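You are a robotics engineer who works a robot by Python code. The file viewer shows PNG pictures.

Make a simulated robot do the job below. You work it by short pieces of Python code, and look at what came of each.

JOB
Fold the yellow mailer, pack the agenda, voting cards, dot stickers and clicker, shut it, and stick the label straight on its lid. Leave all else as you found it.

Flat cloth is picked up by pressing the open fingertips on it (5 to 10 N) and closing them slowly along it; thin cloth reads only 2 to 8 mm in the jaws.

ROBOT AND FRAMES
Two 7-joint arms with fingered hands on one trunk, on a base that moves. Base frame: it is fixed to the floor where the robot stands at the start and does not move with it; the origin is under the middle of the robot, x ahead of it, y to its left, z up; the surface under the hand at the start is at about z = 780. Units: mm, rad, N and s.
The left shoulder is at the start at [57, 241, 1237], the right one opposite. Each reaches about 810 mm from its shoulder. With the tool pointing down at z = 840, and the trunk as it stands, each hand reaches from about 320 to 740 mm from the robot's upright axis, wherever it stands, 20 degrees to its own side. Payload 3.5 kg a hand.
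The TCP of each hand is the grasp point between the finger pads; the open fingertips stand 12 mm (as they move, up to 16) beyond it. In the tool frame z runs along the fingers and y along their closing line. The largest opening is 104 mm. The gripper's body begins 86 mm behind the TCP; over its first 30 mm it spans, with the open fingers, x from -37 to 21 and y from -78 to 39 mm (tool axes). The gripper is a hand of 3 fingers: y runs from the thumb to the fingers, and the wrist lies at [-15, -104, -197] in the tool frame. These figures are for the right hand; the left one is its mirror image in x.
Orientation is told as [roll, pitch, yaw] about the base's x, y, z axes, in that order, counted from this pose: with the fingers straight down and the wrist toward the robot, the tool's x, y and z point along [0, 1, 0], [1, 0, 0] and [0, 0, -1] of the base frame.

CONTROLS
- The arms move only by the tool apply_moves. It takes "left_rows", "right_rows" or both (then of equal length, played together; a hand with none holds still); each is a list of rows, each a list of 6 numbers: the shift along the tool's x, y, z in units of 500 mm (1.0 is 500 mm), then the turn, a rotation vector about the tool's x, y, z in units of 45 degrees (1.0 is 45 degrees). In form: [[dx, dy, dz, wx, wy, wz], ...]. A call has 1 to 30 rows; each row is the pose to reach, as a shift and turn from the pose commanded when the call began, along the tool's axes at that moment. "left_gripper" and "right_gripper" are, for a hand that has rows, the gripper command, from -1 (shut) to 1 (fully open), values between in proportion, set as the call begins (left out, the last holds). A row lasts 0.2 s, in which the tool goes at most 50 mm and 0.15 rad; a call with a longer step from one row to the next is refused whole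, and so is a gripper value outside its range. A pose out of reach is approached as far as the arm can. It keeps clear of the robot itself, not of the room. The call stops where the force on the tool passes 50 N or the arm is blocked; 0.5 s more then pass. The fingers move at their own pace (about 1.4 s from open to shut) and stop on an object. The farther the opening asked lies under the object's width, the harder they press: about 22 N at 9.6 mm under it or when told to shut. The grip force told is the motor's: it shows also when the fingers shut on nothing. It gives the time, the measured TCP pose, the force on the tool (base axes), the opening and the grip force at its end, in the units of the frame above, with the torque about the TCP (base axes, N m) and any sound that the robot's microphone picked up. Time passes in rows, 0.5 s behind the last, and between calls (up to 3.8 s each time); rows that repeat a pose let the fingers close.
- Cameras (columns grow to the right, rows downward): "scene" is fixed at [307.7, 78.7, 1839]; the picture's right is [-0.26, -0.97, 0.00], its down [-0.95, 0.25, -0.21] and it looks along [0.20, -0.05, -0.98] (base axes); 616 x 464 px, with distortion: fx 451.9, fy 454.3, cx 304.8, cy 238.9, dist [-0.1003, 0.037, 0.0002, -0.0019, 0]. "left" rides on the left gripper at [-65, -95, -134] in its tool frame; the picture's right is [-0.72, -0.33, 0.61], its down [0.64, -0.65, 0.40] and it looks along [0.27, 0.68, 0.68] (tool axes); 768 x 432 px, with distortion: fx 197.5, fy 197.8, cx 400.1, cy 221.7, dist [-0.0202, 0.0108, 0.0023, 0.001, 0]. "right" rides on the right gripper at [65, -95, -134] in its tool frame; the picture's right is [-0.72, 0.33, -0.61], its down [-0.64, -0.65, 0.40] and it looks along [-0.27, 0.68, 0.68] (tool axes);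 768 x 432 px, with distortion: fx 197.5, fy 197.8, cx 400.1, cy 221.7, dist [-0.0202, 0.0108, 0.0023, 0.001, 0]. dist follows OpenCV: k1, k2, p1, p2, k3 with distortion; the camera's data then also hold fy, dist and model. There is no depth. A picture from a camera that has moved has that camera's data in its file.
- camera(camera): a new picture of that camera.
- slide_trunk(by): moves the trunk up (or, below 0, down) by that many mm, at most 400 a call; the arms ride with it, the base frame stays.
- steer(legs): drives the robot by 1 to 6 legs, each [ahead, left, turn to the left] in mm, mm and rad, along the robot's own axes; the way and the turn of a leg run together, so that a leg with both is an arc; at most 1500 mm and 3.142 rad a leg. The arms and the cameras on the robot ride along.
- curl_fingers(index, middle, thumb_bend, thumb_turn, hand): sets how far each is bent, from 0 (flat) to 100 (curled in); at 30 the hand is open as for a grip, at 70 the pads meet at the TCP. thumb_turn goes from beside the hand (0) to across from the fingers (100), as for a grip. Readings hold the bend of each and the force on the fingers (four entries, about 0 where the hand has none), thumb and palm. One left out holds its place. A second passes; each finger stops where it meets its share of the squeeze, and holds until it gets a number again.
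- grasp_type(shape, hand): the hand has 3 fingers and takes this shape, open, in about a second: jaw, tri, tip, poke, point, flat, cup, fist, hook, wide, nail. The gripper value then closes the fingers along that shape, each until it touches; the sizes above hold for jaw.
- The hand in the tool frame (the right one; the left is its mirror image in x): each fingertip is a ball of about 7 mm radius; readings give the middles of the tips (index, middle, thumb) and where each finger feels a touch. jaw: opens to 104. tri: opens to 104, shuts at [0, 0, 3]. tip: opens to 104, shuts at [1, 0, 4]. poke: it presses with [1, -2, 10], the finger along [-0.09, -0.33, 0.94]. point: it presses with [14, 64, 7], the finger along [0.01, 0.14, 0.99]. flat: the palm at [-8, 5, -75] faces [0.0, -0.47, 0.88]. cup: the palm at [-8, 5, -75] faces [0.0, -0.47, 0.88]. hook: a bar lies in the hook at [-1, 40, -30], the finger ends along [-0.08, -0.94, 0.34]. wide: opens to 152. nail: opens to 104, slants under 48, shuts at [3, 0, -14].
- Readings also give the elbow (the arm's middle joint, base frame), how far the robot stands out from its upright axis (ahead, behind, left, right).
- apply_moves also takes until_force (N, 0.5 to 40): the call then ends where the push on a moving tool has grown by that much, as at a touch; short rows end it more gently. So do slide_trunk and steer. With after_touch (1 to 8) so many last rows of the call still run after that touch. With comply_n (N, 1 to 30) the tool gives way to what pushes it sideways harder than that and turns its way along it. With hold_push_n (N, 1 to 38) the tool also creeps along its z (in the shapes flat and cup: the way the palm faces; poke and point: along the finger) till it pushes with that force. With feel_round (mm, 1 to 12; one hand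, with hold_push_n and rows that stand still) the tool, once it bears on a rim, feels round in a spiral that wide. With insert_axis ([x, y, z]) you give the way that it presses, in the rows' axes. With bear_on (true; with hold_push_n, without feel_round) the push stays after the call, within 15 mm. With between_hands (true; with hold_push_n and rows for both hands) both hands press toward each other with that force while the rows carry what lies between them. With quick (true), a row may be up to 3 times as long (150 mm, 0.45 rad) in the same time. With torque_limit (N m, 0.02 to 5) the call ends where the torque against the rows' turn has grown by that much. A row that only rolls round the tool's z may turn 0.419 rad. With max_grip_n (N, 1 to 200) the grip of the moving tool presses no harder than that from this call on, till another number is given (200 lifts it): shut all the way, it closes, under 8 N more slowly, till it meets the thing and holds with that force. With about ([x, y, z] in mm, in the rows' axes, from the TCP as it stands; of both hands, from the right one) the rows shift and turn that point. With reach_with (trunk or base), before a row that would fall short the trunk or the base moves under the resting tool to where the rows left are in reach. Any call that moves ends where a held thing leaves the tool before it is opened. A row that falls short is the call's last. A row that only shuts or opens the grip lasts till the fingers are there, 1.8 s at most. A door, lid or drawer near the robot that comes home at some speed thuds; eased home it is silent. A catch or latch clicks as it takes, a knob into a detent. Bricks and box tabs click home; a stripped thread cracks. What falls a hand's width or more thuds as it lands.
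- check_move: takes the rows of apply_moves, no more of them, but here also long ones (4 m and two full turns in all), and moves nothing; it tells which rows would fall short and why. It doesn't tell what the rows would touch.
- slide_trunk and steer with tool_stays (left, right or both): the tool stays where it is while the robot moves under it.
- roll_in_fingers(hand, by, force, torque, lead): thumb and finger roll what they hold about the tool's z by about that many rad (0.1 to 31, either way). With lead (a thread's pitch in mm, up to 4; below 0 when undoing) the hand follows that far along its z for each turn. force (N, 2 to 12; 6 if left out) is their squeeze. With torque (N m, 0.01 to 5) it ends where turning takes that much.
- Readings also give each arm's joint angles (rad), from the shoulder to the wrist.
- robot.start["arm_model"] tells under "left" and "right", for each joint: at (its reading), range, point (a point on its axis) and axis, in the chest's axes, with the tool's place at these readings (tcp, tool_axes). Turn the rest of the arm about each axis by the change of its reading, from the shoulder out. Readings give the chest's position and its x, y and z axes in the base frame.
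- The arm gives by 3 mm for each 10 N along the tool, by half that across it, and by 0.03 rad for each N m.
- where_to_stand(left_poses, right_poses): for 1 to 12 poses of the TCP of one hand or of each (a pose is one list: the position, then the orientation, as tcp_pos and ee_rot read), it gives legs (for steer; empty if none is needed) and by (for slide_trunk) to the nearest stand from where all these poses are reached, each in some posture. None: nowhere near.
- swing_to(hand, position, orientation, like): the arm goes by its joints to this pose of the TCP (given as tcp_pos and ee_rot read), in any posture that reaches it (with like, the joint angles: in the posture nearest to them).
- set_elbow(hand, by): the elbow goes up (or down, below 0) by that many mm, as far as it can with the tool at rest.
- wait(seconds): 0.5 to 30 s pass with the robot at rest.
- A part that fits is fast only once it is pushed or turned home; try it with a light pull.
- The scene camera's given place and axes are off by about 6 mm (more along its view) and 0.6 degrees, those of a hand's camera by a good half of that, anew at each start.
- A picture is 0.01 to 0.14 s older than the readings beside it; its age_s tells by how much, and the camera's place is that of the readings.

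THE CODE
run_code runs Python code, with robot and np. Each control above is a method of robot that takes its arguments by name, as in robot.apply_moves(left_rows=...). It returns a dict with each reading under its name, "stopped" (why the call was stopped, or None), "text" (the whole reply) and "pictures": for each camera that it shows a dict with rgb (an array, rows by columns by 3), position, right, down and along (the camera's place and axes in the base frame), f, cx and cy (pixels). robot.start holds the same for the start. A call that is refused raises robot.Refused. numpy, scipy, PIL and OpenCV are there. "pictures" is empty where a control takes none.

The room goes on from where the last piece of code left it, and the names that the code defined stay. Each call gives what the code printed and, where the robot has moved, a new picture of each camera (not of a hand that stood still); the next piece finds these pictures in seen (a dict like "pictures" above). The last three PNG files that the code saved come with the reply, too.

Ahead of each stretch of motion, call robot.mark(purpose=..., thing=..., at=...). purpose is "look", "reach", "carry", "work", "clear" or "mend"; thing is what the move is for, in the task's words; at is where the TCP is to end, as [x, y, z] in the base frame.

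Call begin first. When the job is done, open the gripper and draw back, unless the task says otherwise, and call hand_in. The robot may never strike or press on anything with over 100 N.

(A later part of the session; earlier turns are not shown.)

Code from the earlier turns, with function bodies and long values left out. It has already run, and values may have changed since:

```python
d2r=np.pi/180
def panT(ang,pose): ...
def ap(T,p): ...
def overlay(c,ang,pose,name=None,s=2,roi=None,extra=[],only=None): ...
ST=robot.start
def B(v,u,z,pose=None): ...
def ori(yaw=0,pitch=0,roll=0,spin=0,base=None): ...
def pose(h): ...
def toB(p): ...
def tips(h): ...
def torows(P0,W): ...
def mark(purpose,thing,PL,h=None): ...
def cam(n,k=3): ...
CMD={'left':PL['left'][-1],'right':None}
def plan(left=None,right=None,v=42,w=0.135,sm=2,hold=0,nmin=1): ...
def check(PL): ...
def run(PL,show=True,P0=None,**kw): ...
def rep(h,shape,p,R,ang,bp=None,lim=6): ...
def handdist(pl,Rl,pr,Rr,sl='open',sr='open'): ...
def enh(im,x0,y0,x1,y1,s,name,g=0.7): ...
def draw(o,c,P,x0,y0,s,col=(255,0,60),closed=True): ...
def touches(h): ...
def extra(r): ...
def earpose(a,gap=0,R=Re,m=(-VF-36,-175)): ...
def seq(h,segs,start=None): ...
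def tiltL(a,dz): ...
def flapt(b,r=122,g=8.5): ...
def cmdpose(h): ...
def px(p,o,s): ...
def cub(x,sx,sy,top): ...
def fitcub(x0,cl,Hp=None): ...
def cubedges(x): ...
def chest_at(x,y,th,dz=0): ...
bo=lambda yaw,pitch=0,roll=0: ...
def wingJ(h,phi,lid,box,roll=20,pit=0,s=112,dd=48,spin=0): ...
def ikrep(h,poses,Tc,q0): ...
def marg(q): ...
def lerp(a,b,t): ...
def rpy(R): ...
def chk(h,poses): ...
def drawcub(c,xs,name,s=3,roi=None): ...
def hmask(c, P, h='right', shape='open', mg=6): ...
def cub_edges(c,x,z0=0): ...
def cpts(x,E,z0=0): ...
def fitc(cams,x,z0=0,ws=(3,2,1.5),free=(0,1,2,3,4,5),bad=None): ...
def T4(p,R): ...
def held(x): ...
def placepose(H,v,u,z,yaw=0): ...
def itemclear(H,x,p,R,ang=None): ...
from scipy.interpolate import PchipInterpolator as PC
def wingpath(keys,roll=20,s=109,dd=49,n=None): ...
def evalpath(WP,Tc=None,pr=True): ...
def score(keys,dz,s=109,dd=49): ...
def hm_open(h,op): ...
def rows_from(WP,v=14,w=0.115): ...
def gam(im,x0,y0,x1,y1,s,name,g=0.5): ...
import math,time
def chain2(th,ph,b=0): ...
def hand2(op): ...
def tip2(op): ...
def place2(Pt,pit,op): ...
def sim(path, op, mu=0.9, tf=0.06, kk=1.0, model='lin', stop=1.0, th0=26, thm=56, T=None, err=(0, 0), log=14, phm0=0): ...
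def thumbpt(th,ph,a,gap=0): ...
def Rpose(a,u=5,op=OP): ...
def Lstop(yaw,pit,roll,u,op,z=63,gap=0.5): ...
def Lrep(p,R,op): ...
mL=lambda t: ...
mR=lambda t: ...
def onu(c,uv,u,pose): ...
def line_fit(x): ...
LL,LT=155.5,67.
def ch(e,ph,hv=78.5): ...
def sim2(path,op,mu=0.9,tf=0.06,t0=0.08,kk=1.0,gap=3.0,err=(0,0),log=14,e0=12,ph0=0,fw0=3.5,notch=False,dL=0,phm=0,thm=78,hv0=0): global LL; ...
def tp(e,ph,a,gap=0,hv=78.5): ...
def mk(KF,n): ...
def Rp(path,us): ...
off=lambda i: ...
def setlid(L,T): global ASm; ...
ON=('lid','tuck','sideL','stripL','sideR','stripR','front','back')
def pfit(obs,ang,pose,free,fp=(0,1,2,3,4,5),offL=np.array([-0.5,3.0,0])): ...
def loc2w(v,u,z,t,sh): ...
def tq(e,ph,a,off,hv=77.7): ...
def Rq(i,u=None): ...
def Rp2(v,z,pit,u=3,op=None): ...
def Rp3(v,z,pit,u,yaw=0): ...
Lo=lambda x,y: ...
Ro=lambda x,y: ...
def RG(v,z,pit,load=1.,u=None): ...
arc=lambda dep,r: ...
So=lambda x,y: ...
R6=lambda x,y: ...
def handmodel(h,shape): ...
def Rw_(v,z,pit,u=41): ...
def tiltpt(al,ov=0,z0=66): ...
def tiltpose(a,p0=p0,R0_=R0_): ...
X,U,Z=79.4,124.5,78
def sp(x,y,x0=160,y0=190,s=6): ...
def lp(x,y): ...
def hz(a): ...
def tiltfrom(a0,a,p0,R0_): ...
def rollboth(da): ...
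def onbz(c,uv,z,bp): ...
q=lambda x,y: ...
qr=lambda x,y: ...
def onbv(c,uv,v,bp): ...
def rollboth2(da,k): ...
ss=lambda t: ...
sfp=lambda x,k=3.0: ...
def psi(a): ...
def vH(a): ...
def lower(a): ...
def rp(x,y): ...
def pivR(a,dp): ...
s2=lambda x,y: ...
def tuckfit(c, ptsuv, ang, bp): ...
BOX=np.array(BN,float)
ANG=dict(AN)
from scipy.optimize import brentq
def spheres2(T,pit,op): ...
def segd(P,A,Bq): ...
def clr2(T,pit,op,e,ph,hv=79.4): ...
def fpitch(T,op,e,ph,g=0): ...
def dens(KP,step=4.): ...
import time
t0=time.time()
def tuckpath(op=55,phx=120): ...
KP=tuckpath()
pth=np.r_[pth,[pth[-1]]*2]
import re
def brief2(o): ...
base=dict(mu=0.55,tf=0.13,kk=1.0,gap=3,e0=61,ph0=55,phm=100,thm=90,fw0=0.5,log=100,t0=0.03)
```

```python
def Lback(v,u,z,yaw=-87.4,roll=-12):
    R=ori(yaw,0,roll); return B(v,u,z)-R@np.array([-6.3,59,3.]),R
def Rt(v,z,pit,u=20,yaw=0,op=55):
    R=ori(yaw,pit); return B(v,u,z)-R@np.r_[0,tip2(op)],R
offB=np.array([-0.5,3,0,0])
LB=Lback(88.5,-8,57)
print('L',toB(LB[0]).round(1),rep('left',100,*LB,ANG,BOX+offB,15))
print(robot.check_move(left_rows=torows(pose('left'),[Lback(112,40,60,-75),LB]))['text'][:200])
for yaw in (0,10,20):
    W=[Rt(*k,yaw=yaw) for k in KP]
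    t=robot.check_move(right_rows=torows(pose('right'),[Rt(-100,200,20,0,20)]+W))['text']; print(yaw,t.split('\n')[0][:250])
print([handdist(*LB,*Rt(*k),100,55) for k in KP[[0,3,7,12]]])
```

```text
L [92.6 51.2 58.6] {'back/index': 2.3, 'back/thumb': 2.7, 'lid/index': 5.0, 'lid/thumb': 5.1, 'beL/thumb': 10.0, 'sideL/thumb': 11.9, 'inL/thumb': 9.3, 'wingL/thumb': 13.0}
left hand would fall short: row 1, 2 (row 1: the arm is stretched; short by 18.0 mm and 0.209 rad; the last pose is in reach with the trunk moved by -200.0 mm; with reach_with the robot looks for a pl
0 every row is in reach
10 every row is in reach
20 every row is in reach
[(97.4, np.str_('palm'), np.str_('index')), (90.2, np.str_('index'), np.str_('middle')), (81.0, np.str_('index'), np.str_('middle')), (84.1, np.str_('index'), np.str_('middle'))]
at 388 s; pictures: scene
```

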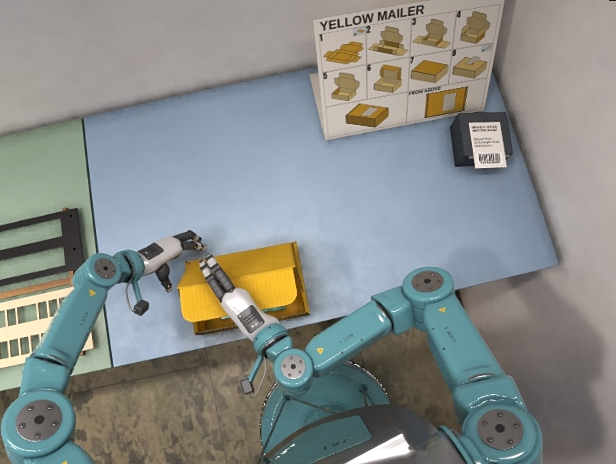

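```python
def Lfit(u,z,yaw,roll,pit=0,tgt=0.5):
    R=ori(yaw,pit,roll); f=lambda v:(B(v,u,z)-R@np.array([-6.3,59,3.]),R)
    g=lambda v:min(rep('left',100,*f(v),ANG,BOX+offB,40).values())-tgt
    v=brentq(g,87,110); return f(v),v
for u in (-8,8):
 for yaw,roll,pit in [(-87,-6,0),(-87,-3,0),(-87,0,0),(-86,3,0),(-68,-12,0),(-68,-6,0),(-87,-6,10)]:
    try: P_,v=Lfit(u,57,yaw,roll,pit)
    except Exception as e: print(u,yaw,roll,pit,'x',rep('left',100,B(95,u,57)-ori(yaw,pit,roll)@np.array([-6.3,59,3.]),ori(yaw,pit,roll),ANG,BOX+offB,3)); continue
    t=robot.check_move(left_rows=torows(pose('left'),[P_]))['text'].split('\n')[0][:110]
    print(u,yaw,roll,pit,round(v,1),rep('left',100,*P_,ANG,BOX+offB,9),t)
```

```text
-8 -87 -6 0 87.1 {'back/index': 0.8, 'back/thumb': 0.5, 'lid/index': 1.5, 'lid/thumb': 1.1, 'beL/thumb': 8.8, 'inL/thumb': 7.6} left hand would fall short: row 1 (row 1: the arm is stretched; short by 18.0 mm and 0.157 rad; the last pose 
-8 -87 -3 0 87.7 {'back/index': 0.8, 'back/thumb': 0.5, 'lid/index': 0.9, 'lid/thumb': 0.7, 'inL/thumb': 8.0} left hand would fall short: row 1 (row 1: the arm is stretched; short by 7.0 mm and 0.07 rad; the last pose is
-8 -87 0 0 88.6 {'back/index': 0.5, 'back/thumb': 0.5, 'lid/index': 0.5, 'lid/thumb': 0.6, 'inL/thumb': 8.6} every row is in reach
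-8 -86 3 0 91.4 {'back/index': 1.8, 'back/thumb': 0.5, 'lid/index': 1.8, 'lid/thumb': 0.6} every row is in reach
-8 -68 -12 0 x {'lid/thumb': -9.0, 'lid/cam': -5.2, 'tuck/cam': -0.3, 'wingL/cam': -2.6}
-8 -68 -6 0 x {'lid/thumb': -11.4, 'lid/cam': -5.3, 'tuck/cam': -6.1, 'wingL/cam': -2.5}
-8 -87 -6 10 87.6 {'back/index': 1.2, 'back/thumb': 0.5, 'lid/index': 1.3, 'lid/thumb': 0.8} left hand would fall short: row 1 (row 1: the arm is stretched; short by 28.0 mm and 0.244 rad; the last pose 
8 -87 -6 0 88.1 {'back/index': 1.8, 'back/thumb': 1.6, 'lid/index': 2.4, 'lid/thumb': 2.1, 'beL/thumb': 1.6, 'sideL/thumb': 0.5, 'stripL/thumb': 4.7, 'inL/thumb': 4.2, 'wingL/thumb': 3.4} left hand would fall short: row 1 (row 1: the arm is stretched; short by 17.0 mm and 0.192 rad; the last pose 
8 -87 -3 0 88.2 {'back/index': 1.3, 'back/thumb': 1.0, 'lid/index': 1.3, 'lid/thumb': 1.2, 'beL/thumb': 1.7, 'sideL/thumb': 0.5, 'stripL/thumb': 3.9, 'inL/thumb': 3.8, 'wingL/thumb': 2.5} left hand would fall short: row 1 (row 1: the arm is stretched; short by 8.0 mm and 0.087 rad; the last pose i
8 -87 0 0 88.6 {'back/index': 0.5, 'back/thumb': 0.5, 'lid/index': 0.5, 'lid/thumb': 0.6, 'beL/thumb': 1.7, 'sideL/thumb': 0.8, 'stripL/thumb': 3.3, 'inL/thumb': 3.3, 'wingL/thumb': 1.9} every row is in reach
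8 -86 3 0 91.4 {'back/index': 1.8, 'back/thumb': 0.5, 'lid/index': 1.8, 'lid/thumb': 0.6, 'beL/thumb': 2.1, 'sideL/thumb': 1.6, 'stripL/thumb': 3.4, 'inL/thumb': 3.4, 'wingL/thumb': 1.7} every row is in reach
8 -68 -12 0 x {'lid/thumb': -9.0, 'beL/thumb': -3.5, 'sideL/thumb': -0.5, 'stripL/thumb': -0.5, 'inL/thumb': -7.5, 'wingL/thumb': -4.1}
8 -68 -6 0 x {'lid/thumb': -11.4, 'beL/thumb': -3.5, 'sideL/thumb': -0.5, 'stripL/thumb': -0.1, 'inL/thumb': -7.5, 'wingL/thumb': -3.5}
8 -87 -6 10 87.6 {'back/index': 1.2, 'back/thumb': 0.5, 'lid/index': 1.3, 'lid/thumb': 0.8, 'beL/thumb': 1.0, 'sideL/thumb': 0.6, 'stripL/thumb': 3.7, 'inL/thumb': 3.6, 'wingL/thumb': 2.0} left hand would fall short: row 1 (row 1: the arm is stretched; short by 23.0 mm and 0.244 rad; the last pose
at 391 s; pictures: scene
```

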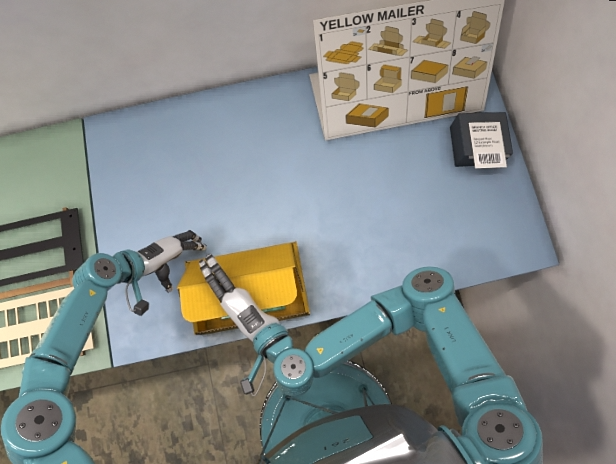

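```python
LB,vL=Lfit(-6,55,-86.7,1,-3,tgt=0.8); print(vL,rep('left',100,*LB,ANG,BOX+offB,25))
def Lw(v,u,z,yaw,roll,pit=-3):
    R=ori(yaw,pit,roll); return B(v,u,z)-R@np.array([-6.3,59,3.]),R
WLp=[Lw(106,62,57,-66,-2),Lw(100,25,56,-82,1),Lw(97,-4,55,-86.7,1),LB]
def Rtcp(v,u,z,pit,yaw): return B(v,u,z),ori(yaw,pit)
WRp=[Rtcp(-45,18,192,37,22),Rtcp(-66,14,222,34,14),Rtcp(-58,18,254,19,5),Rtcp(-24,20,250,3,0),Rt(*KP[0])]
CMD['right']=None;CMD['left']=None
PL=plan(left=WLp,right=WRp,v=24,w=0.1,sm=2)
print(check(PL))
def hm_op(op):
    if op<=104: return handmodel('right',op)
    A,NA=handmodel('right',104); Bw,NB=handmodel('right','wide'); return (A,NA) if op<128 else (Bw,NB)
for i,((p,R),(q_,S_)) in enumerate(zip(PL['right'],PL['left'])):
    ops=[('wide' if o>128 else min(104,o)) for o in (max(55,152-22*(i+2)),max(55,152-11*i))]
    print(i,toB(p).round(0),[ (o,rep('right',o,p,R,ANG,BOX,7)) for o in ops],'L',rep('left',100,q_,S_,ANG,BOX+offB,7))
```

```text
90.1299352750809 {'back/index': 0.8, 'back/middle': 20.1, 'back/thumb': 1.4, 'lid/index': 0.8, 'lid/middle': 20.1, 'lid/thumb': 1.4, 'lid/palm': 24.5, 'lid/cam': 9.6, 'tuck/cam': 15.5, 'beL/thumb': 8.8, 'sideL/thumb': 10.4, 'stripL/thumb': 11.2, 'inL/thumb': 8.2, 'wingL/thumb': 8.5, 'wingL/cam': 9.6}
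12 rows; right hand would fall short: row 3, 4, 5, 6, 7, 8, 9, 10, 11, 12 (row 3: the arm would meet the robot's body; short by 13.0 mm and 0.035 rad; another posture of the arm reaches the last pose; with reach_with the robot looks for a place from which the rows are in reach)
0 [-19.  24. 164.] [(104, {'lid/index': -4.7, 'lid/middle': 2.9, 'tuck/index': -4.7, 'tuck/middle': 2.9, 'tuck/thumb': 2.9, 'tuck/palm': 2.9}), ('wide', {'tuck/thumb': 2.9, 'tuck/palm': 2.9})] L {}
1 [-32.  21. 178.] [(86, {'lid/index': -4.9, 'lid/middle': -5.1, 'tuck/index': -4.6, 'tuck/middle': -2.3}), ('wide', {})] L {}
2 [-47.  18. 196.] [(64, {'tuck/index': -6.4, 'tuck/middle': -6.3}), ('wide', {})] L {}
3 [-60.  15. 214.] [(55, {'tuck/index': 7.0, 'tuck/middle': 7.0}), (104, {})] L {}
4 [-63.  15. 228.] [(55, {}), (104, {})] L {}
5 [-62.  16. 239.] [(55, {}), (97, {})] L {}
6 [-57.  17. 248.] [(55, {}), (86, {})] L {}
7 [-50.  18. 252.] [(55, {}), (75, {})] L {}
8 [-40.  19. 252.] [(55, {}), (64, {})] L {'back/thumb': 4.5, 'beL/thumb': 5.4, 'sideL/thumb': 1.5, 'stripL/thumb': 4.1}
9 [-28.  20. 249.] [(55, {}), (55, {})] L {'back/thumb': 5.2, 'lid/thumb': 5.5, 'beL/thumb': 5.6, 'sideL/thumb': 4.7, 'wingL/thumb': 6.2}
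10 [-17.  20. 242.] [(55, {}), (55, {})] L {'back/index': 6.4, 'back/thumb': 6.6, 'lid/index': 6.4, 'lid/thumb': 6.6}
11 [-11.  20. 236.] [(55, {}), (55, {})] L {'back/index': 0.8, 'back/thumb': 1.4, 'lid/index': 0.8, 'lid/thumb': 1.4}
at 393 s; pictures: scene
```

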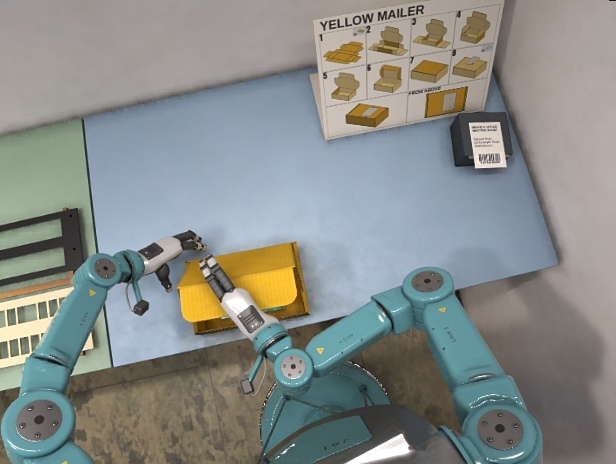

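```python
WLp=[Lw(110,64,57,-68,-1),Lw(104,28,56,-84,1),Lw(99,-4,55,-86.7,1),LB]
WRp=[Rtcp(-22,22,196,27,20),Rtcp(-48,18,228,17,11),Rtcp(-42,19,252,7,3),Rtcp(-18,20,248,0,0),Rt(*KP[0])]
PL=plan(left=WLp,right=WRp,v=26,w=0.11,sm=2)
print(check(PL))
for i,((p,R),(q_,S_)) in enumerate(zip(PL['right'],PL['left'])):
    ops=[('wide' if o>128 else min(104,o)) for o in (max(55,152-22*(i+2)),max(55,152-11*i))]
    print(i,toB(p).round(0),[ (o,rep('right',o,p,R,ANG,BOX,7)) for o in ops],'L',rep('left',100,q_,S_,ANG,BOX+offB,7),handdist(q_,S_,p,R,100,ops[1])[0])
```

```text
10 rows; every row is in reach
0 [-14.  25. 165.] [(104, {'lid/index': 0.8, 'tuck/index': 0.8, 'tuck/thumb': -4.3, 'tuck/palm': 4.3}), ('wide', {'tuck/thumb': -2.3, 'tuck/palm': 4.3})] L {} 94.3
1 [-19.  23. 183.] [(86, {'lid/index': 2.9, 'tuck/index': 5.7, 'tuck/thumb': -3.3}), ('wide', {'tuck/thumb': 5.4})] L {} 100.6
2 [-27.  21. 200.] [(64, {'lid/index': -5.2, 'lid/middle': -0.6, 'tuck/index': -5.2, 'tuck/middle': 0.1, 'tuck/thumb': -1.0}), ('wide', {})] L {} 108.9
3 [-37.  20. 214.] [(55, {'lid/index': 7.0, 'lid/middle': 3.9, 'tuck/index': 2.2, 'tuck/middle': 2.1, 'tuck/thumb': 2.7}), (104, {})] L {} 112.7
4 [-44.  19. 227.] [(55, {'tuck/thumb': 5.4}), (104, {})] L {} 119.2
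5 [-45.  18. 238.] [(55, {}), (97, {})] L {} 122.8
6 [-41.  19. 248.] [(55, {}), (86, {})] L {} 122.1
7 [-29.  20. 250.] [(55, {}), (75, {})] L {} 106.8
8 [-15.  20. 243.] [(55, {}), (64, {})] L {} 83.9
9 [-11.  20. 236.] [(55, {}), (55, {})] L {'back/index': 0.8, 'back/thumb': 1.4, 'lid/index': 0.8, 'lid/thumb': 1.4} 73.6
at 395 s; pictures: scene
```

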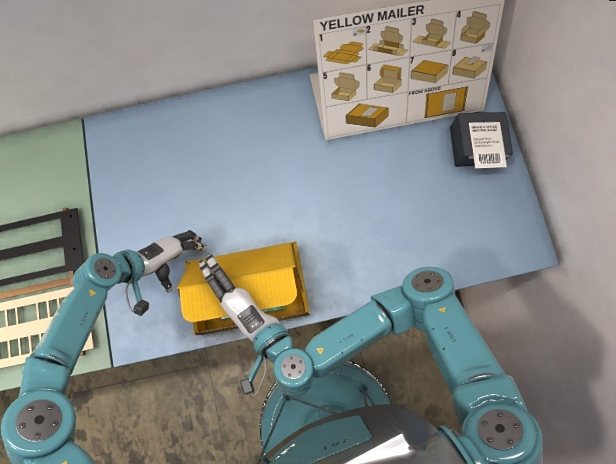

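```python
WRp=[Rtcp(-28,24,166,30,24),Rtcp(-39,22,198,23,18),Rtcp(-53,19,229,14,10),Rtcp(-44,19,252,6,3),Rtcp(-18,20,248,0,0),Rt(*KP[0])]
PL=plan(left=WLp,right=WRp,v=26,w=0.11,sm=2)
print(check(PL))
for i,((p,R),(q_,S_)) in enumerate(zip(PL['right'],PL['left'])):
    ops=[('wide' if o>128 else min(104,o)) for o in (max(55,152-22*(i+2)),max(55,152-6*i))]
    print(i,toB(p).round(0),[ (o,rep('right',o,p,R,ANG,BOX,7)) for o in ops],'L',rep('left',100,q_,S_,ANG,BOX+offB,7),handdist(q_,S_,p,R,100,ops[1])[0])
```

```text
10 rows; every row is in reach
0 [-18.  25. 160.] [(104, {'lid/index': -5.0, 'lid/middle': 0.9, 'tuck/index': -5.0, 'tuck/middle': 0.9, 'tuck/thumb': 0.1, 'tuck/palm': 1.5}), ('wide', {'lid/index': 6.9, 'tuck/index': 6.8, 'tuck/thumb': 0.1, 'tuck/palm': 1.5})] L {} 92.4
1 [-29.  24. 171.] [(86, {'lid/index': -7.8, 'lid/middle': -6.0, 'tuck/index': -7.7, 'tuck/middle': -3.0, 'tuck/thumb': 6.5}), ('wide', {})] L {} 96.3
2 [-36.  23. 189.] [(64, {'lid/index': -0.7, 'lid/middle': -4.9, 'tuck/index': -5.9, 'tuck/middle': -4.9}), ('wide', {})] L {} 104.3
3 [-43.  21. 206.] [(55, {'lid/middle': 3.4, 'tuck/index': -6.8, 'tuck/middle': -6.9}), ('wide', {})] L {} 112.1
4 [-49.  20. 221.] [(55, {'tuck/index': 5.0, 'tuck/middle': 4.7}), (104, {})] L {} 117.0
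5 [-50.  19. 235.] [(55, {}), (104, {})] L {} 120.4
6 [-45.  19. 246.] [(55, {}), (104, {})] L {} 118.3
7 [-31.  20. 250.] [(55, {}), (104, {})] L {} 98.8
8 [-15.  20. 243.] [(55, {}), (104, {})] L {} 72.7
9 [-11.  20. 236.] [(55, {}), (98, {})] L {'back/index': 0.8, 'back/thumb': 1.4, 'lid/index': 0.8, 'lid/thumb': 1.4} 62.9
at 397 s; pictures: scene
```

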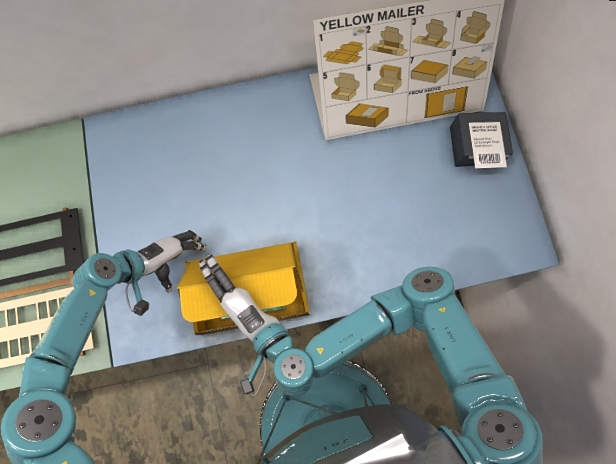

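```python
mark('reach','yellow mailer',PL,'right')
r=run(PL,right_gripper=2*55/152-1,max_grip_n=20)
print(toB(tips('right')).round(1), toB(tips('left')).round(1))
```

```text
t 401.1 stopped: None {}
  l box [92.8 53.9 61.3] rot [ 0.02  0.06 -1.59] F [0.2, 0.4, 0.1] T [0.01, -0.04, -0.04] open 96.5 grip 0.0 ff [0.0, 0.1, 0.1, 0.0, 0.0, 0.0] q [ 1.5   0.03 -1.99  0.58 -0.67  1.05  1.6 ]
  r box [-12.5  19.7 235.8] rot [ 0.    0.   -0.08] F [-0.5, 0.3, -0.2] T [0.04, -0.02, -0.01] open 60.4 grip 0.2 ff [0.1, 0.0, 0.0, 0.0, 0.1, 0.0] q [ 1.79  0.11 -1.67  1.85  1.05 -1.73  1.98]
  >> ['stops so far: 1, the hardest at 51 N']
[[ 28.4  26.3 231.4]
 [ 21.4   8.9 231.2]
 [-48.8  19.5 233.3]] [[ 90.1  -3.6  54.6]
 [106.9  -4.3  54.4]
 [ 88.6 113.1  62.9]]
at 401 s; pictures: scene, right, left
```

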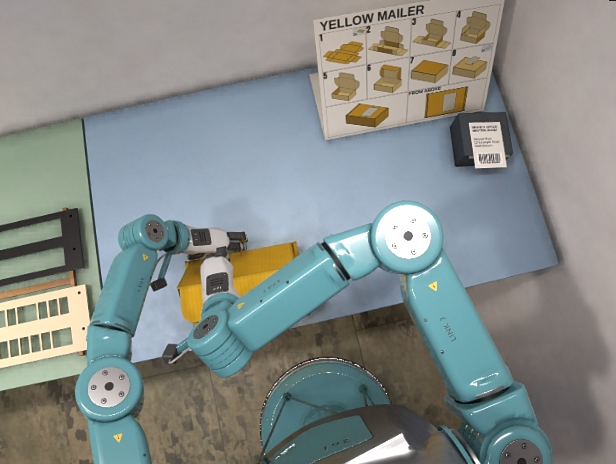

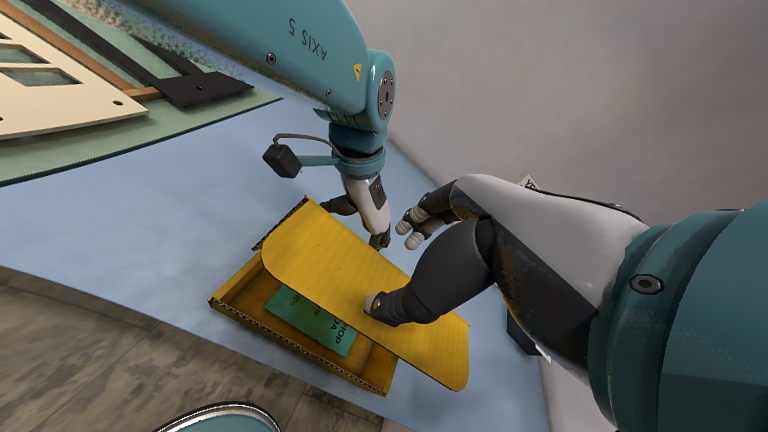

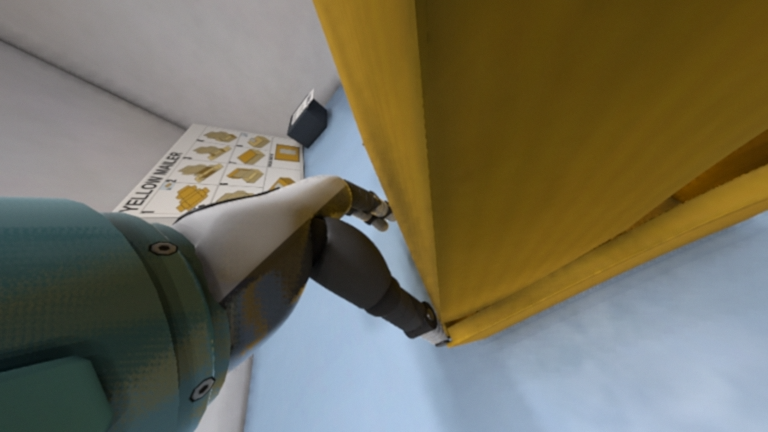

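```python
R1=cam('right');L1=cam('left');S1=cam('scene',4)
r=robot.check_move(right_rows=[[0,0,0,0,0,0]]); print(r['text'])
gam(R1['rgb'],190,170,490,410,4,'a.png',0.6)
overlay(R1,ANG,BOX,'b.png',4,(190,170,490,410),only=ON)
overlay(L1,ANG,BOX+offB,'c.png',2,(300,0,768,432),only=ON)
```

```text
every row is in reach
right fingertips at the last pose, as now bent (base frame): [[465.0, 213.0, 1012.0], [463.0, 196.0, 1012.0], [394.0, 212.0, 1013.0]]
at 404 s; pictures: scene, right, a.png, b.png, c.png
```

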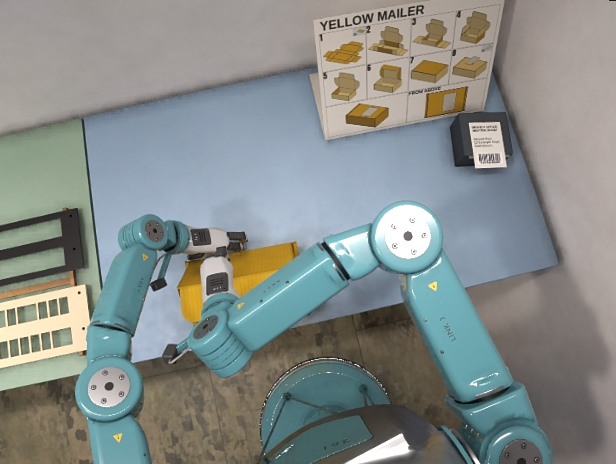

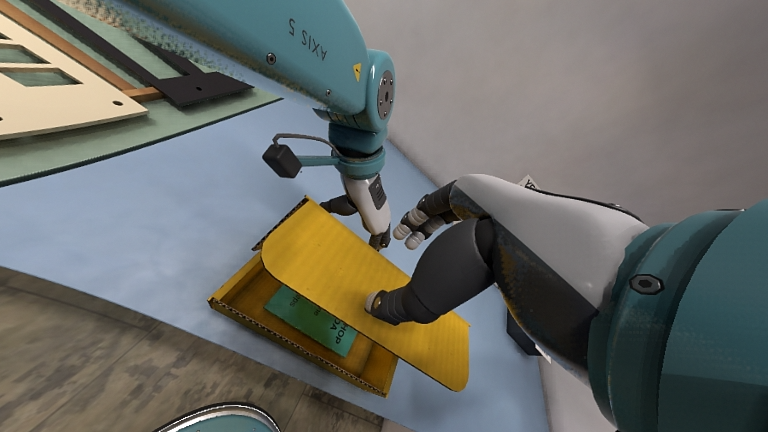

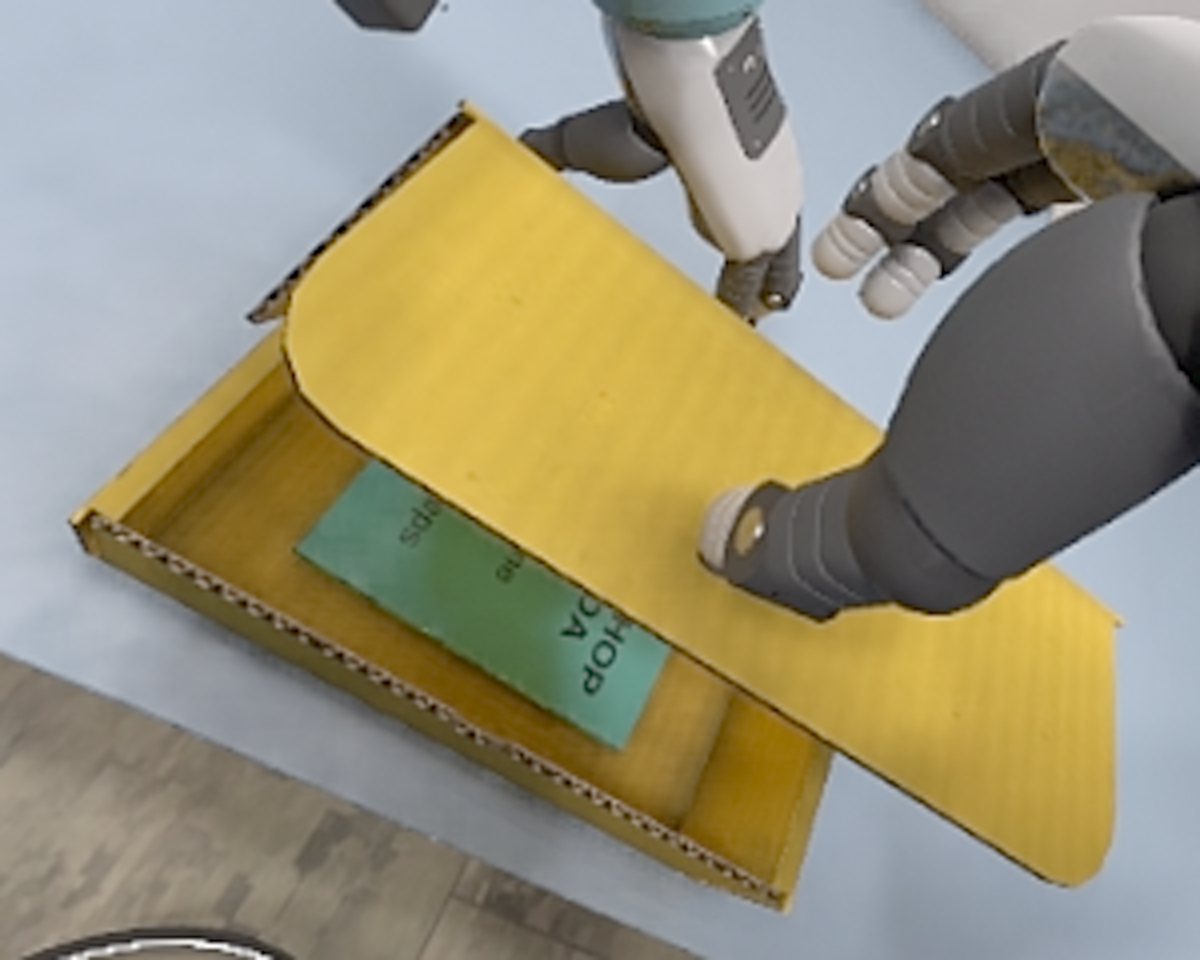

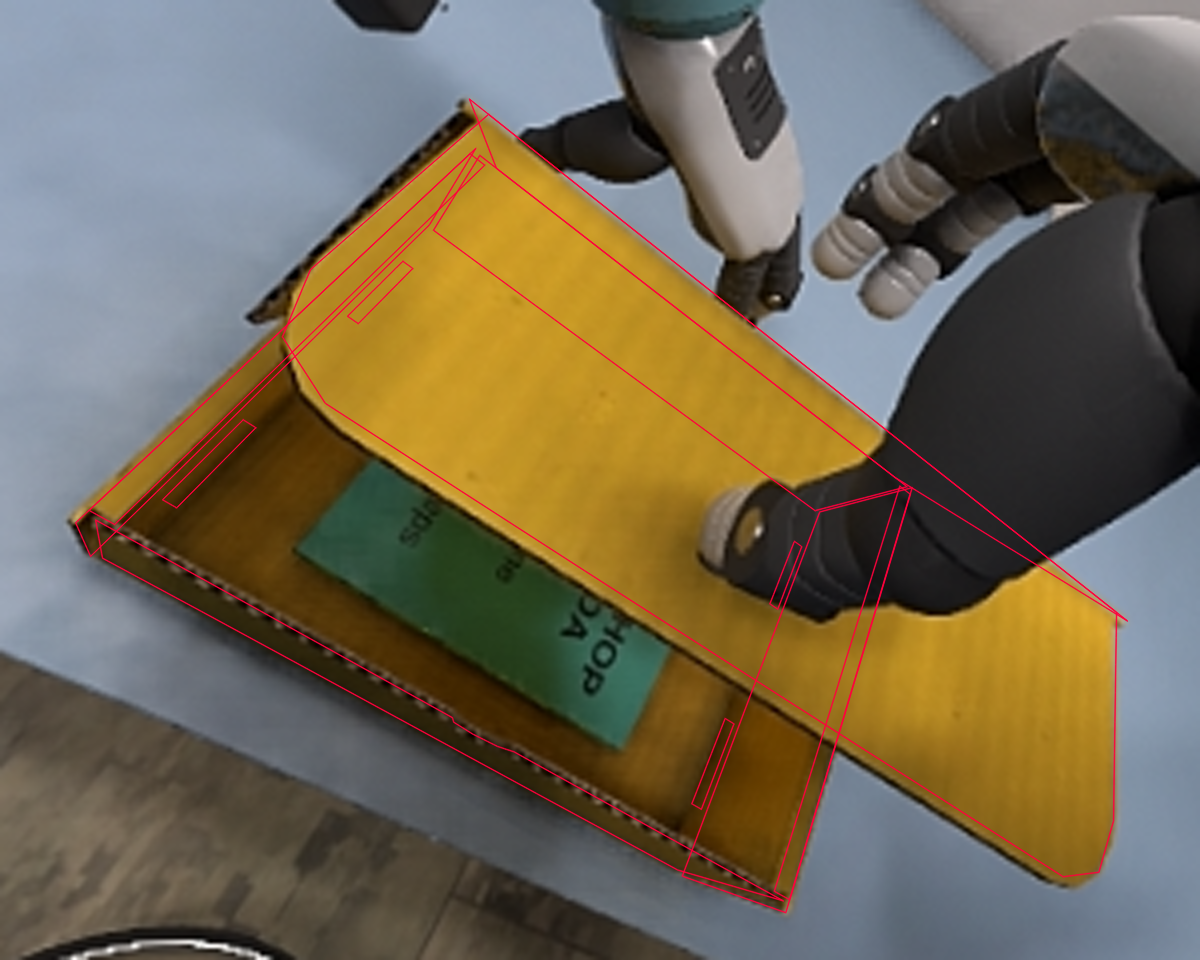

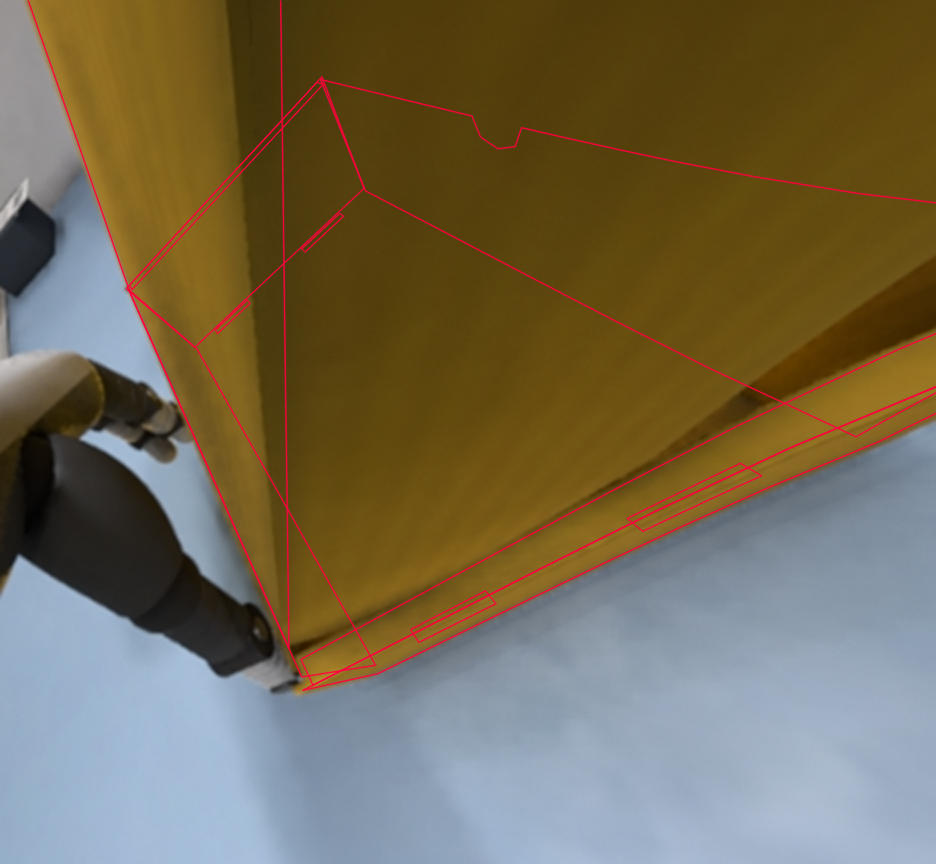

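```python
pth1=dens(KP[:6],12)[1:]
W=[Rt(*k) for k in pth1]; PL={'right':W}
t=check(PL); print(t)
if 'every row' in t:
    mark('work','yellow mailer',PL)
    r=run(PL)
    print(toB(tips('right')).round(1), toB(tips('left')).round(1)); print(ST['right_touch'])
    R1=cam('right');L1=cam('left');S1=cam('scene',4)
    gam(R1['rgb'],100,150,560,432,2.6,'a.png',0.6)
    gam(L1['rgb'],300,0,768,432,2.2,'b.png',0.6)
```

```text
10 rows; every row is in reach
t 408.8 stopped: None {}
  l box [93.5 55.5 61.4] rot [ 0.02  0.05 -1.59] F [4.1, 0.3, -1.1] T [0.0, 0.03, 0.03] open 99.5 grip 0.1 ff [1.8, 0.1, 0.0, 0.0, 1.4, 0.0] q [ 1.49  0.02 -1.99  0.56 -0.66  1.06  1.59]
  r box [-30.9  20.9 126.6] rot [-0.01 -0.28 -0.08] F [-5.6, 0.2, 1.1] T [0.0, 0.09, -0.03] open 58.6 grip 0.1 ff [0.0, 0.0, 0.0, 0.1, 5.2, 0.1] q [ 1.52 -0.04 -1.93  1.85  0.57 -1.88  2.22]
  >> ['stops so far: 1, the hardest at 51 N']
[[  2.6  26.8 132.4]
 [  3.2  10.6 132.9]
 [-66.7  20.8 113.3]] [[ 91.8  -2.7  55.1]
 [107.7  -2.6  54.6]
 [ 90.9 115.6  63.9]]
[None, None, [-0.4, -33.7, 6.2]]
at 410 s; pictures: scene, right, left, a.png, b.png
```

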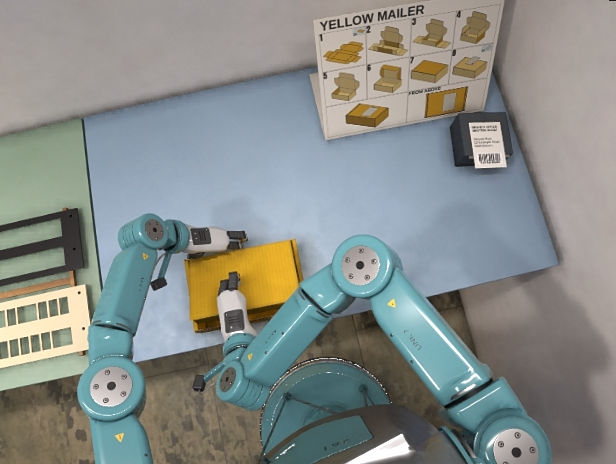

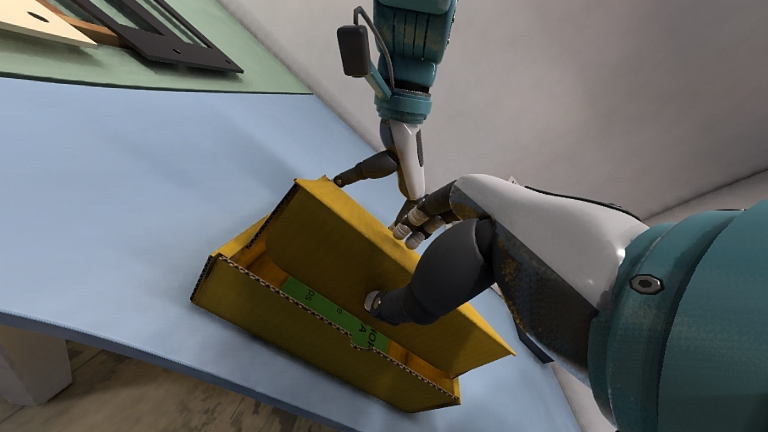

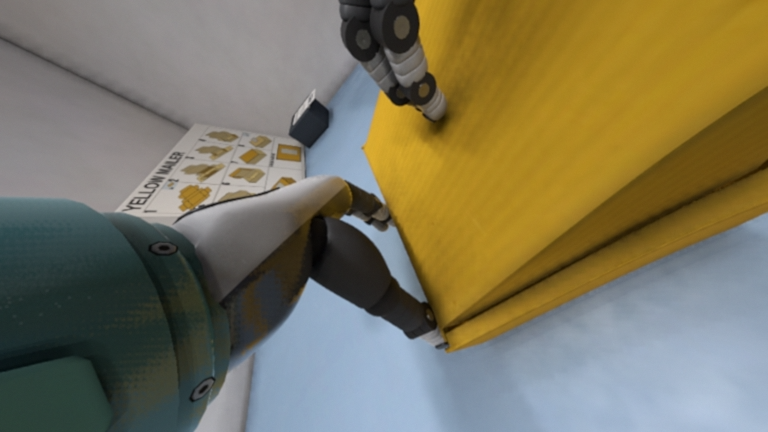

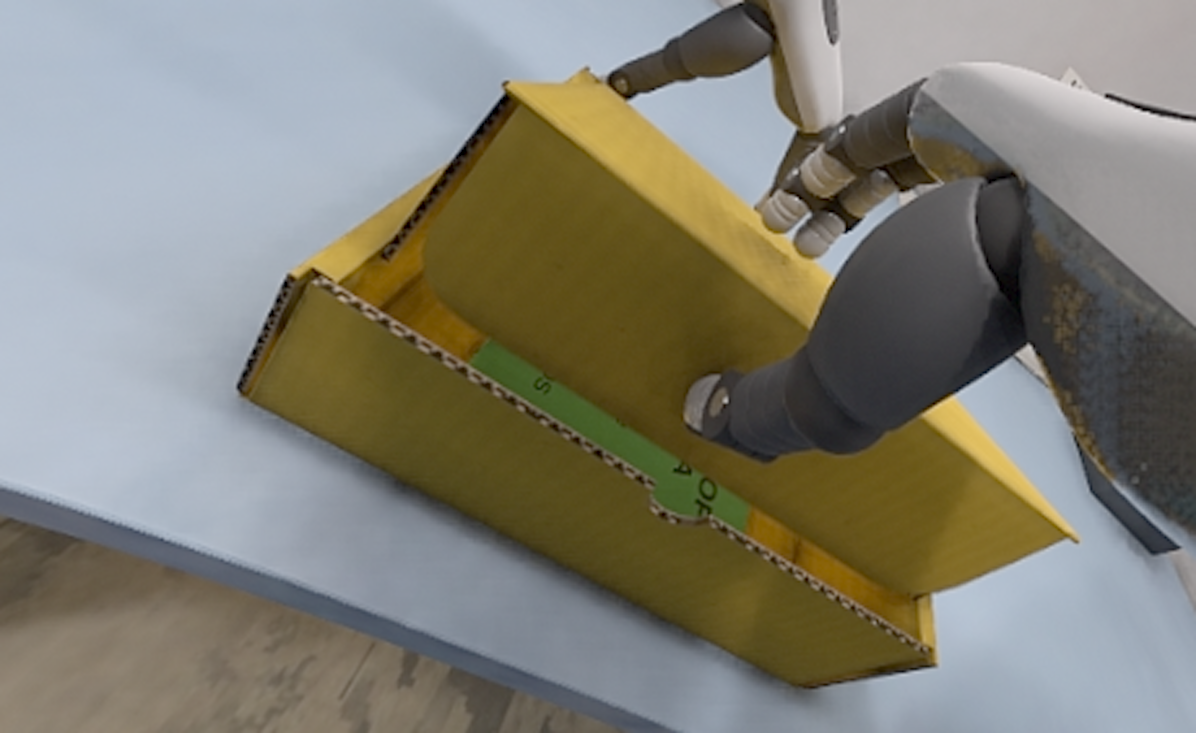

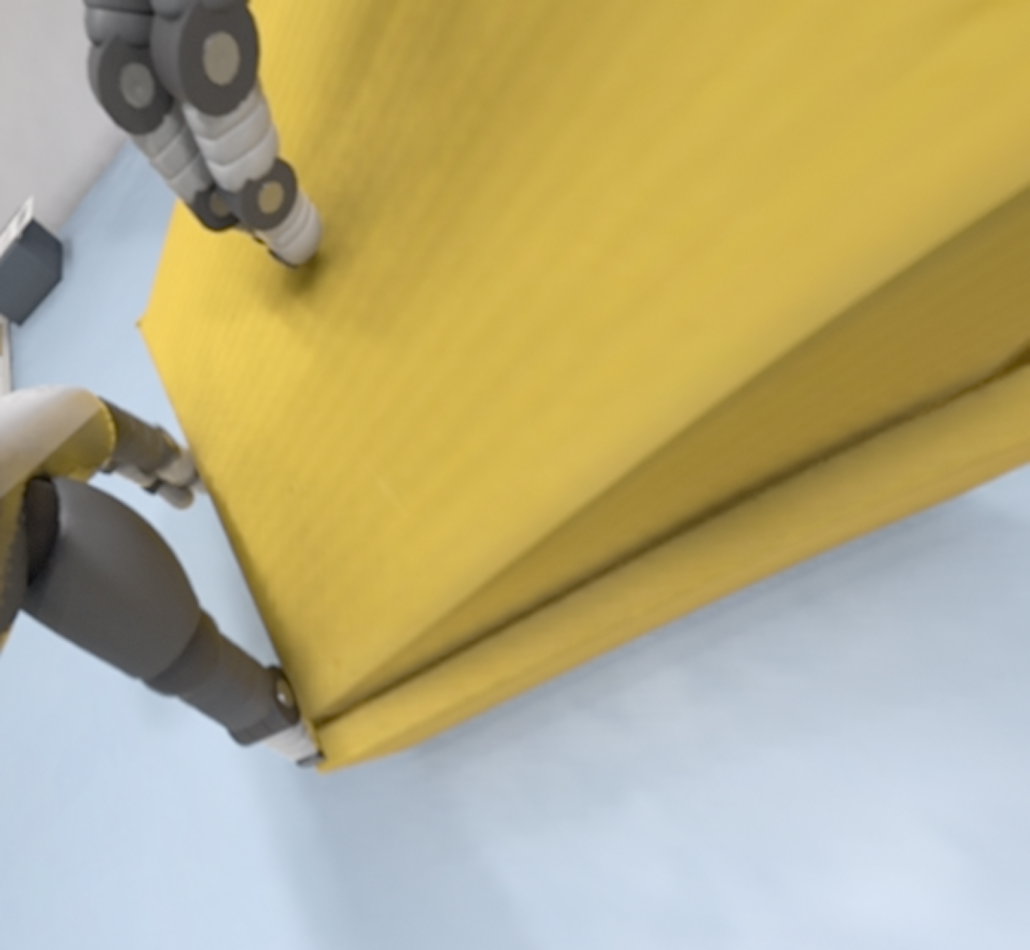

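```python
r3=lambda x,y:(100+x/2.6,150+y/2.6)
obs=[(R1,'floor',[-X-1,U,Z],r3(287,274)),(R1,'floor',[-X-1,U,0],r3(236,391)),(R1,'floor',[-X-1,-U,Z],r3(938,666)),(R1,'floor',[-X-1,-U,0],r3(812,689)),(R1,'floor',[X+1,U,Z],r3(588,68)),
(R1,'lid',[310.3,112,0],r3(504,82)),(R1,'lid',[310.3,-112,0],r3(1079,541)),(L1,'floor',[X+1,U,Z],lp(318,772)),(L1,'floor',[X+1,-U,Z],lp(136,323))]
a,p=pfit(obs,{**ANG,'lid':60},BOX,['lid','back'],fp=(0,1,3))
print(tuckfit(R1,[r3(490,339),r3(560,382),r3(620,424),r3(760,512),r3(860,570)],a,p[:4]))
a['tuck']=tuckfit(R1,[r3(490,339),r3(560,382),r3(620,424),r3(760,512),r3(860,570)],a,p[:4])[1]
Ts=panT(a,p); print('tip',toB(ap(Ts['tuck'],[377.2,20,0])).round(1),'crease',toB(ap(Ts['tuck'],[310.3,20,0])).round(1),'box shift',toB(p[:3]).round(1))
pR,RR=pose('right'); print('touch on tuck',(ap(np.linalg.inv(Ts['tuck']),pR+RR@np.array(ST['right_touch'][2]))-[310.3,0,0]).round(1))
print(rep('right',57,pR,RR,a,p,15))
overlay(R1,a,p,'a.png',2.6,(100,150,560,432),only=ON)
```

```text
[444.177 187.946 780.8    -0.078   0.      0.   ] {'lid': 62.9, 'back': 90.5} res [2.2 0.9 2.7 6.4 2.6 0.8 0.2 2.4 0.9]
(np.float64(0.7085841916059684), np.float64(109.5))
tip [-64.8  19.3  79.8] crease [-56.5  19.3 146.1] box shift [ 4.8 -0.6  0. ]
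touch on tuck [35.3 21.1 -0.7]
{'lid/index': 7.2, 'lid/middle': 6.9, 'lid/thumb': 7.1, 'tuck/thumb': -3.3}
at 410 s; pictures: a.png
```

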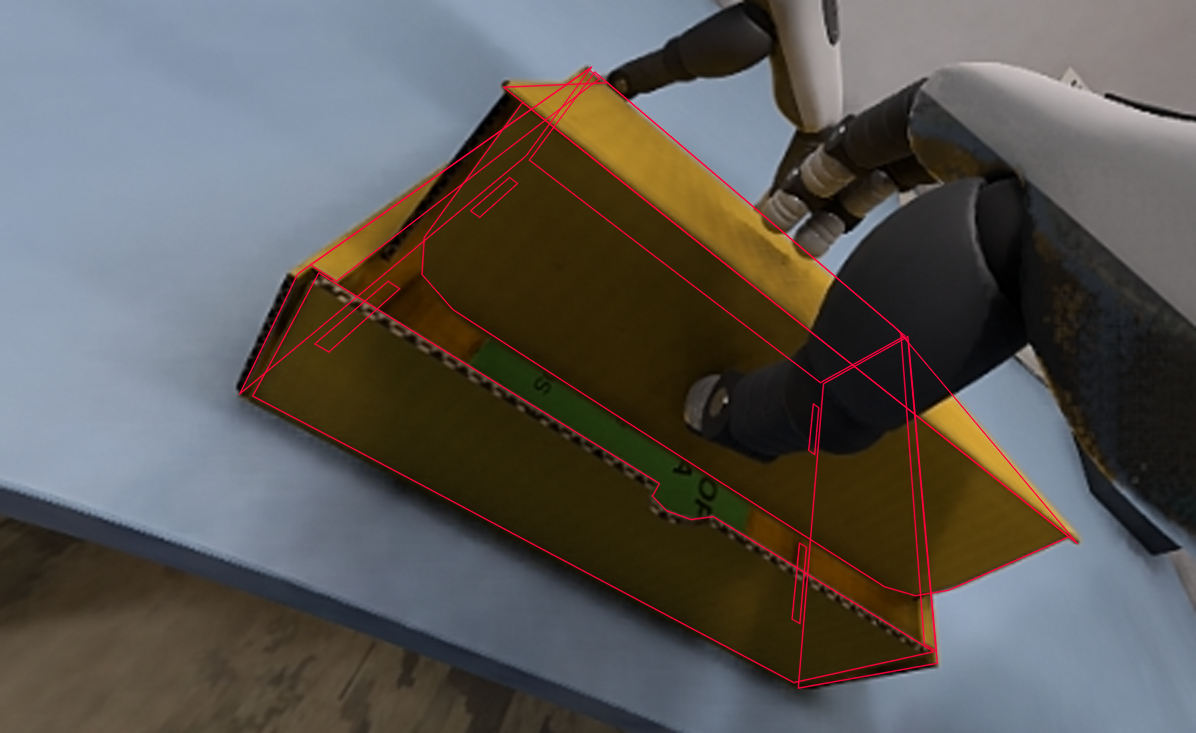

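```python
cur=CMD['right']
BOX=np.array(p[:4],float); ANG=dict(a)
k0=np.r_[toB(cur[0]+cur[1]@np.r_[0,tip2(55)])[[0,2]],KP[5,2]]; print(k0)
K2=np.array([k0,[-66.5,102,19.5],[-67.5,92.5,23.5],[-69,89.5,17],[-79,89.5,11.5],[-89,89.5,5.5],[-91,88.5,0.5],[-91.5,88,-1.5]])
pth2=dens(K2,8.5)[1:]
W=[Rt(*k,u=20.6) for k in pth2]; W+=[W[-1]]; PL={'right':W}
t=check(PL); print(t)
if 'every row' in t:
    mark('work','yellow mailer',PL)
    r=run(PL)
    print(toB(tips('right')).round(1), toB(tips('left')).round(1)); print(ST['right_touch'])
    R1=cam('right');L1=cam('left');S1=cam('scene',4)
    gam(R1['rgb'],100,150,560,432,2.6,'a.png',0.6)
    gam(L1['rgb'],300,0,768,432,2.2,'b.png',0.6)
```

```text
[-67.386 114.229  16.34 ]
7 rows; every row is in reach
t 411.6 stopped: None {}
  l box [88.6 55.9 61.2] rot [ 0.02  0.05 -1.59] F [0.9, 1.0, -0.1] T [0.01, 0.02, 0.03] open 100.7 grip 0.1 ff [1.2, 0.1, 0.0, 0.0, 0.0, 0.0] q [ 1.48  0.04 -1.93  0.57 -0.74  1.07  1.61]
  r box [-54.1  20.1  89.8] rot [-0.    0.01 -0.08] F [-0.9, -0.1, 3.6] T [0.05, -0.08, -0.03] open 53.3 grip 0.1 ff [3.2, 0.5, 0.0, 0.0, 0.0, 0.1] q [ 1.37  0.06 -1.76  1.79  0.65 -1.75  2.04]
  >> ['stops so far: 1, the hardest at 51 N']
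[[-20.6  25.8  85.5]
 [-19.7   9.6  85.7]
 [-87.7  20.1  87.1]] [[ 85.6   5.7  53.3]
 [102.8  -2.3  54.5]
 [ 84.9 115.8  62.9]]
[[9.7, 36.9, 11.6], [-7.2, 33.7, 11.8], None]
at 412 s; pictures: scene, right, a.png, b.png
```

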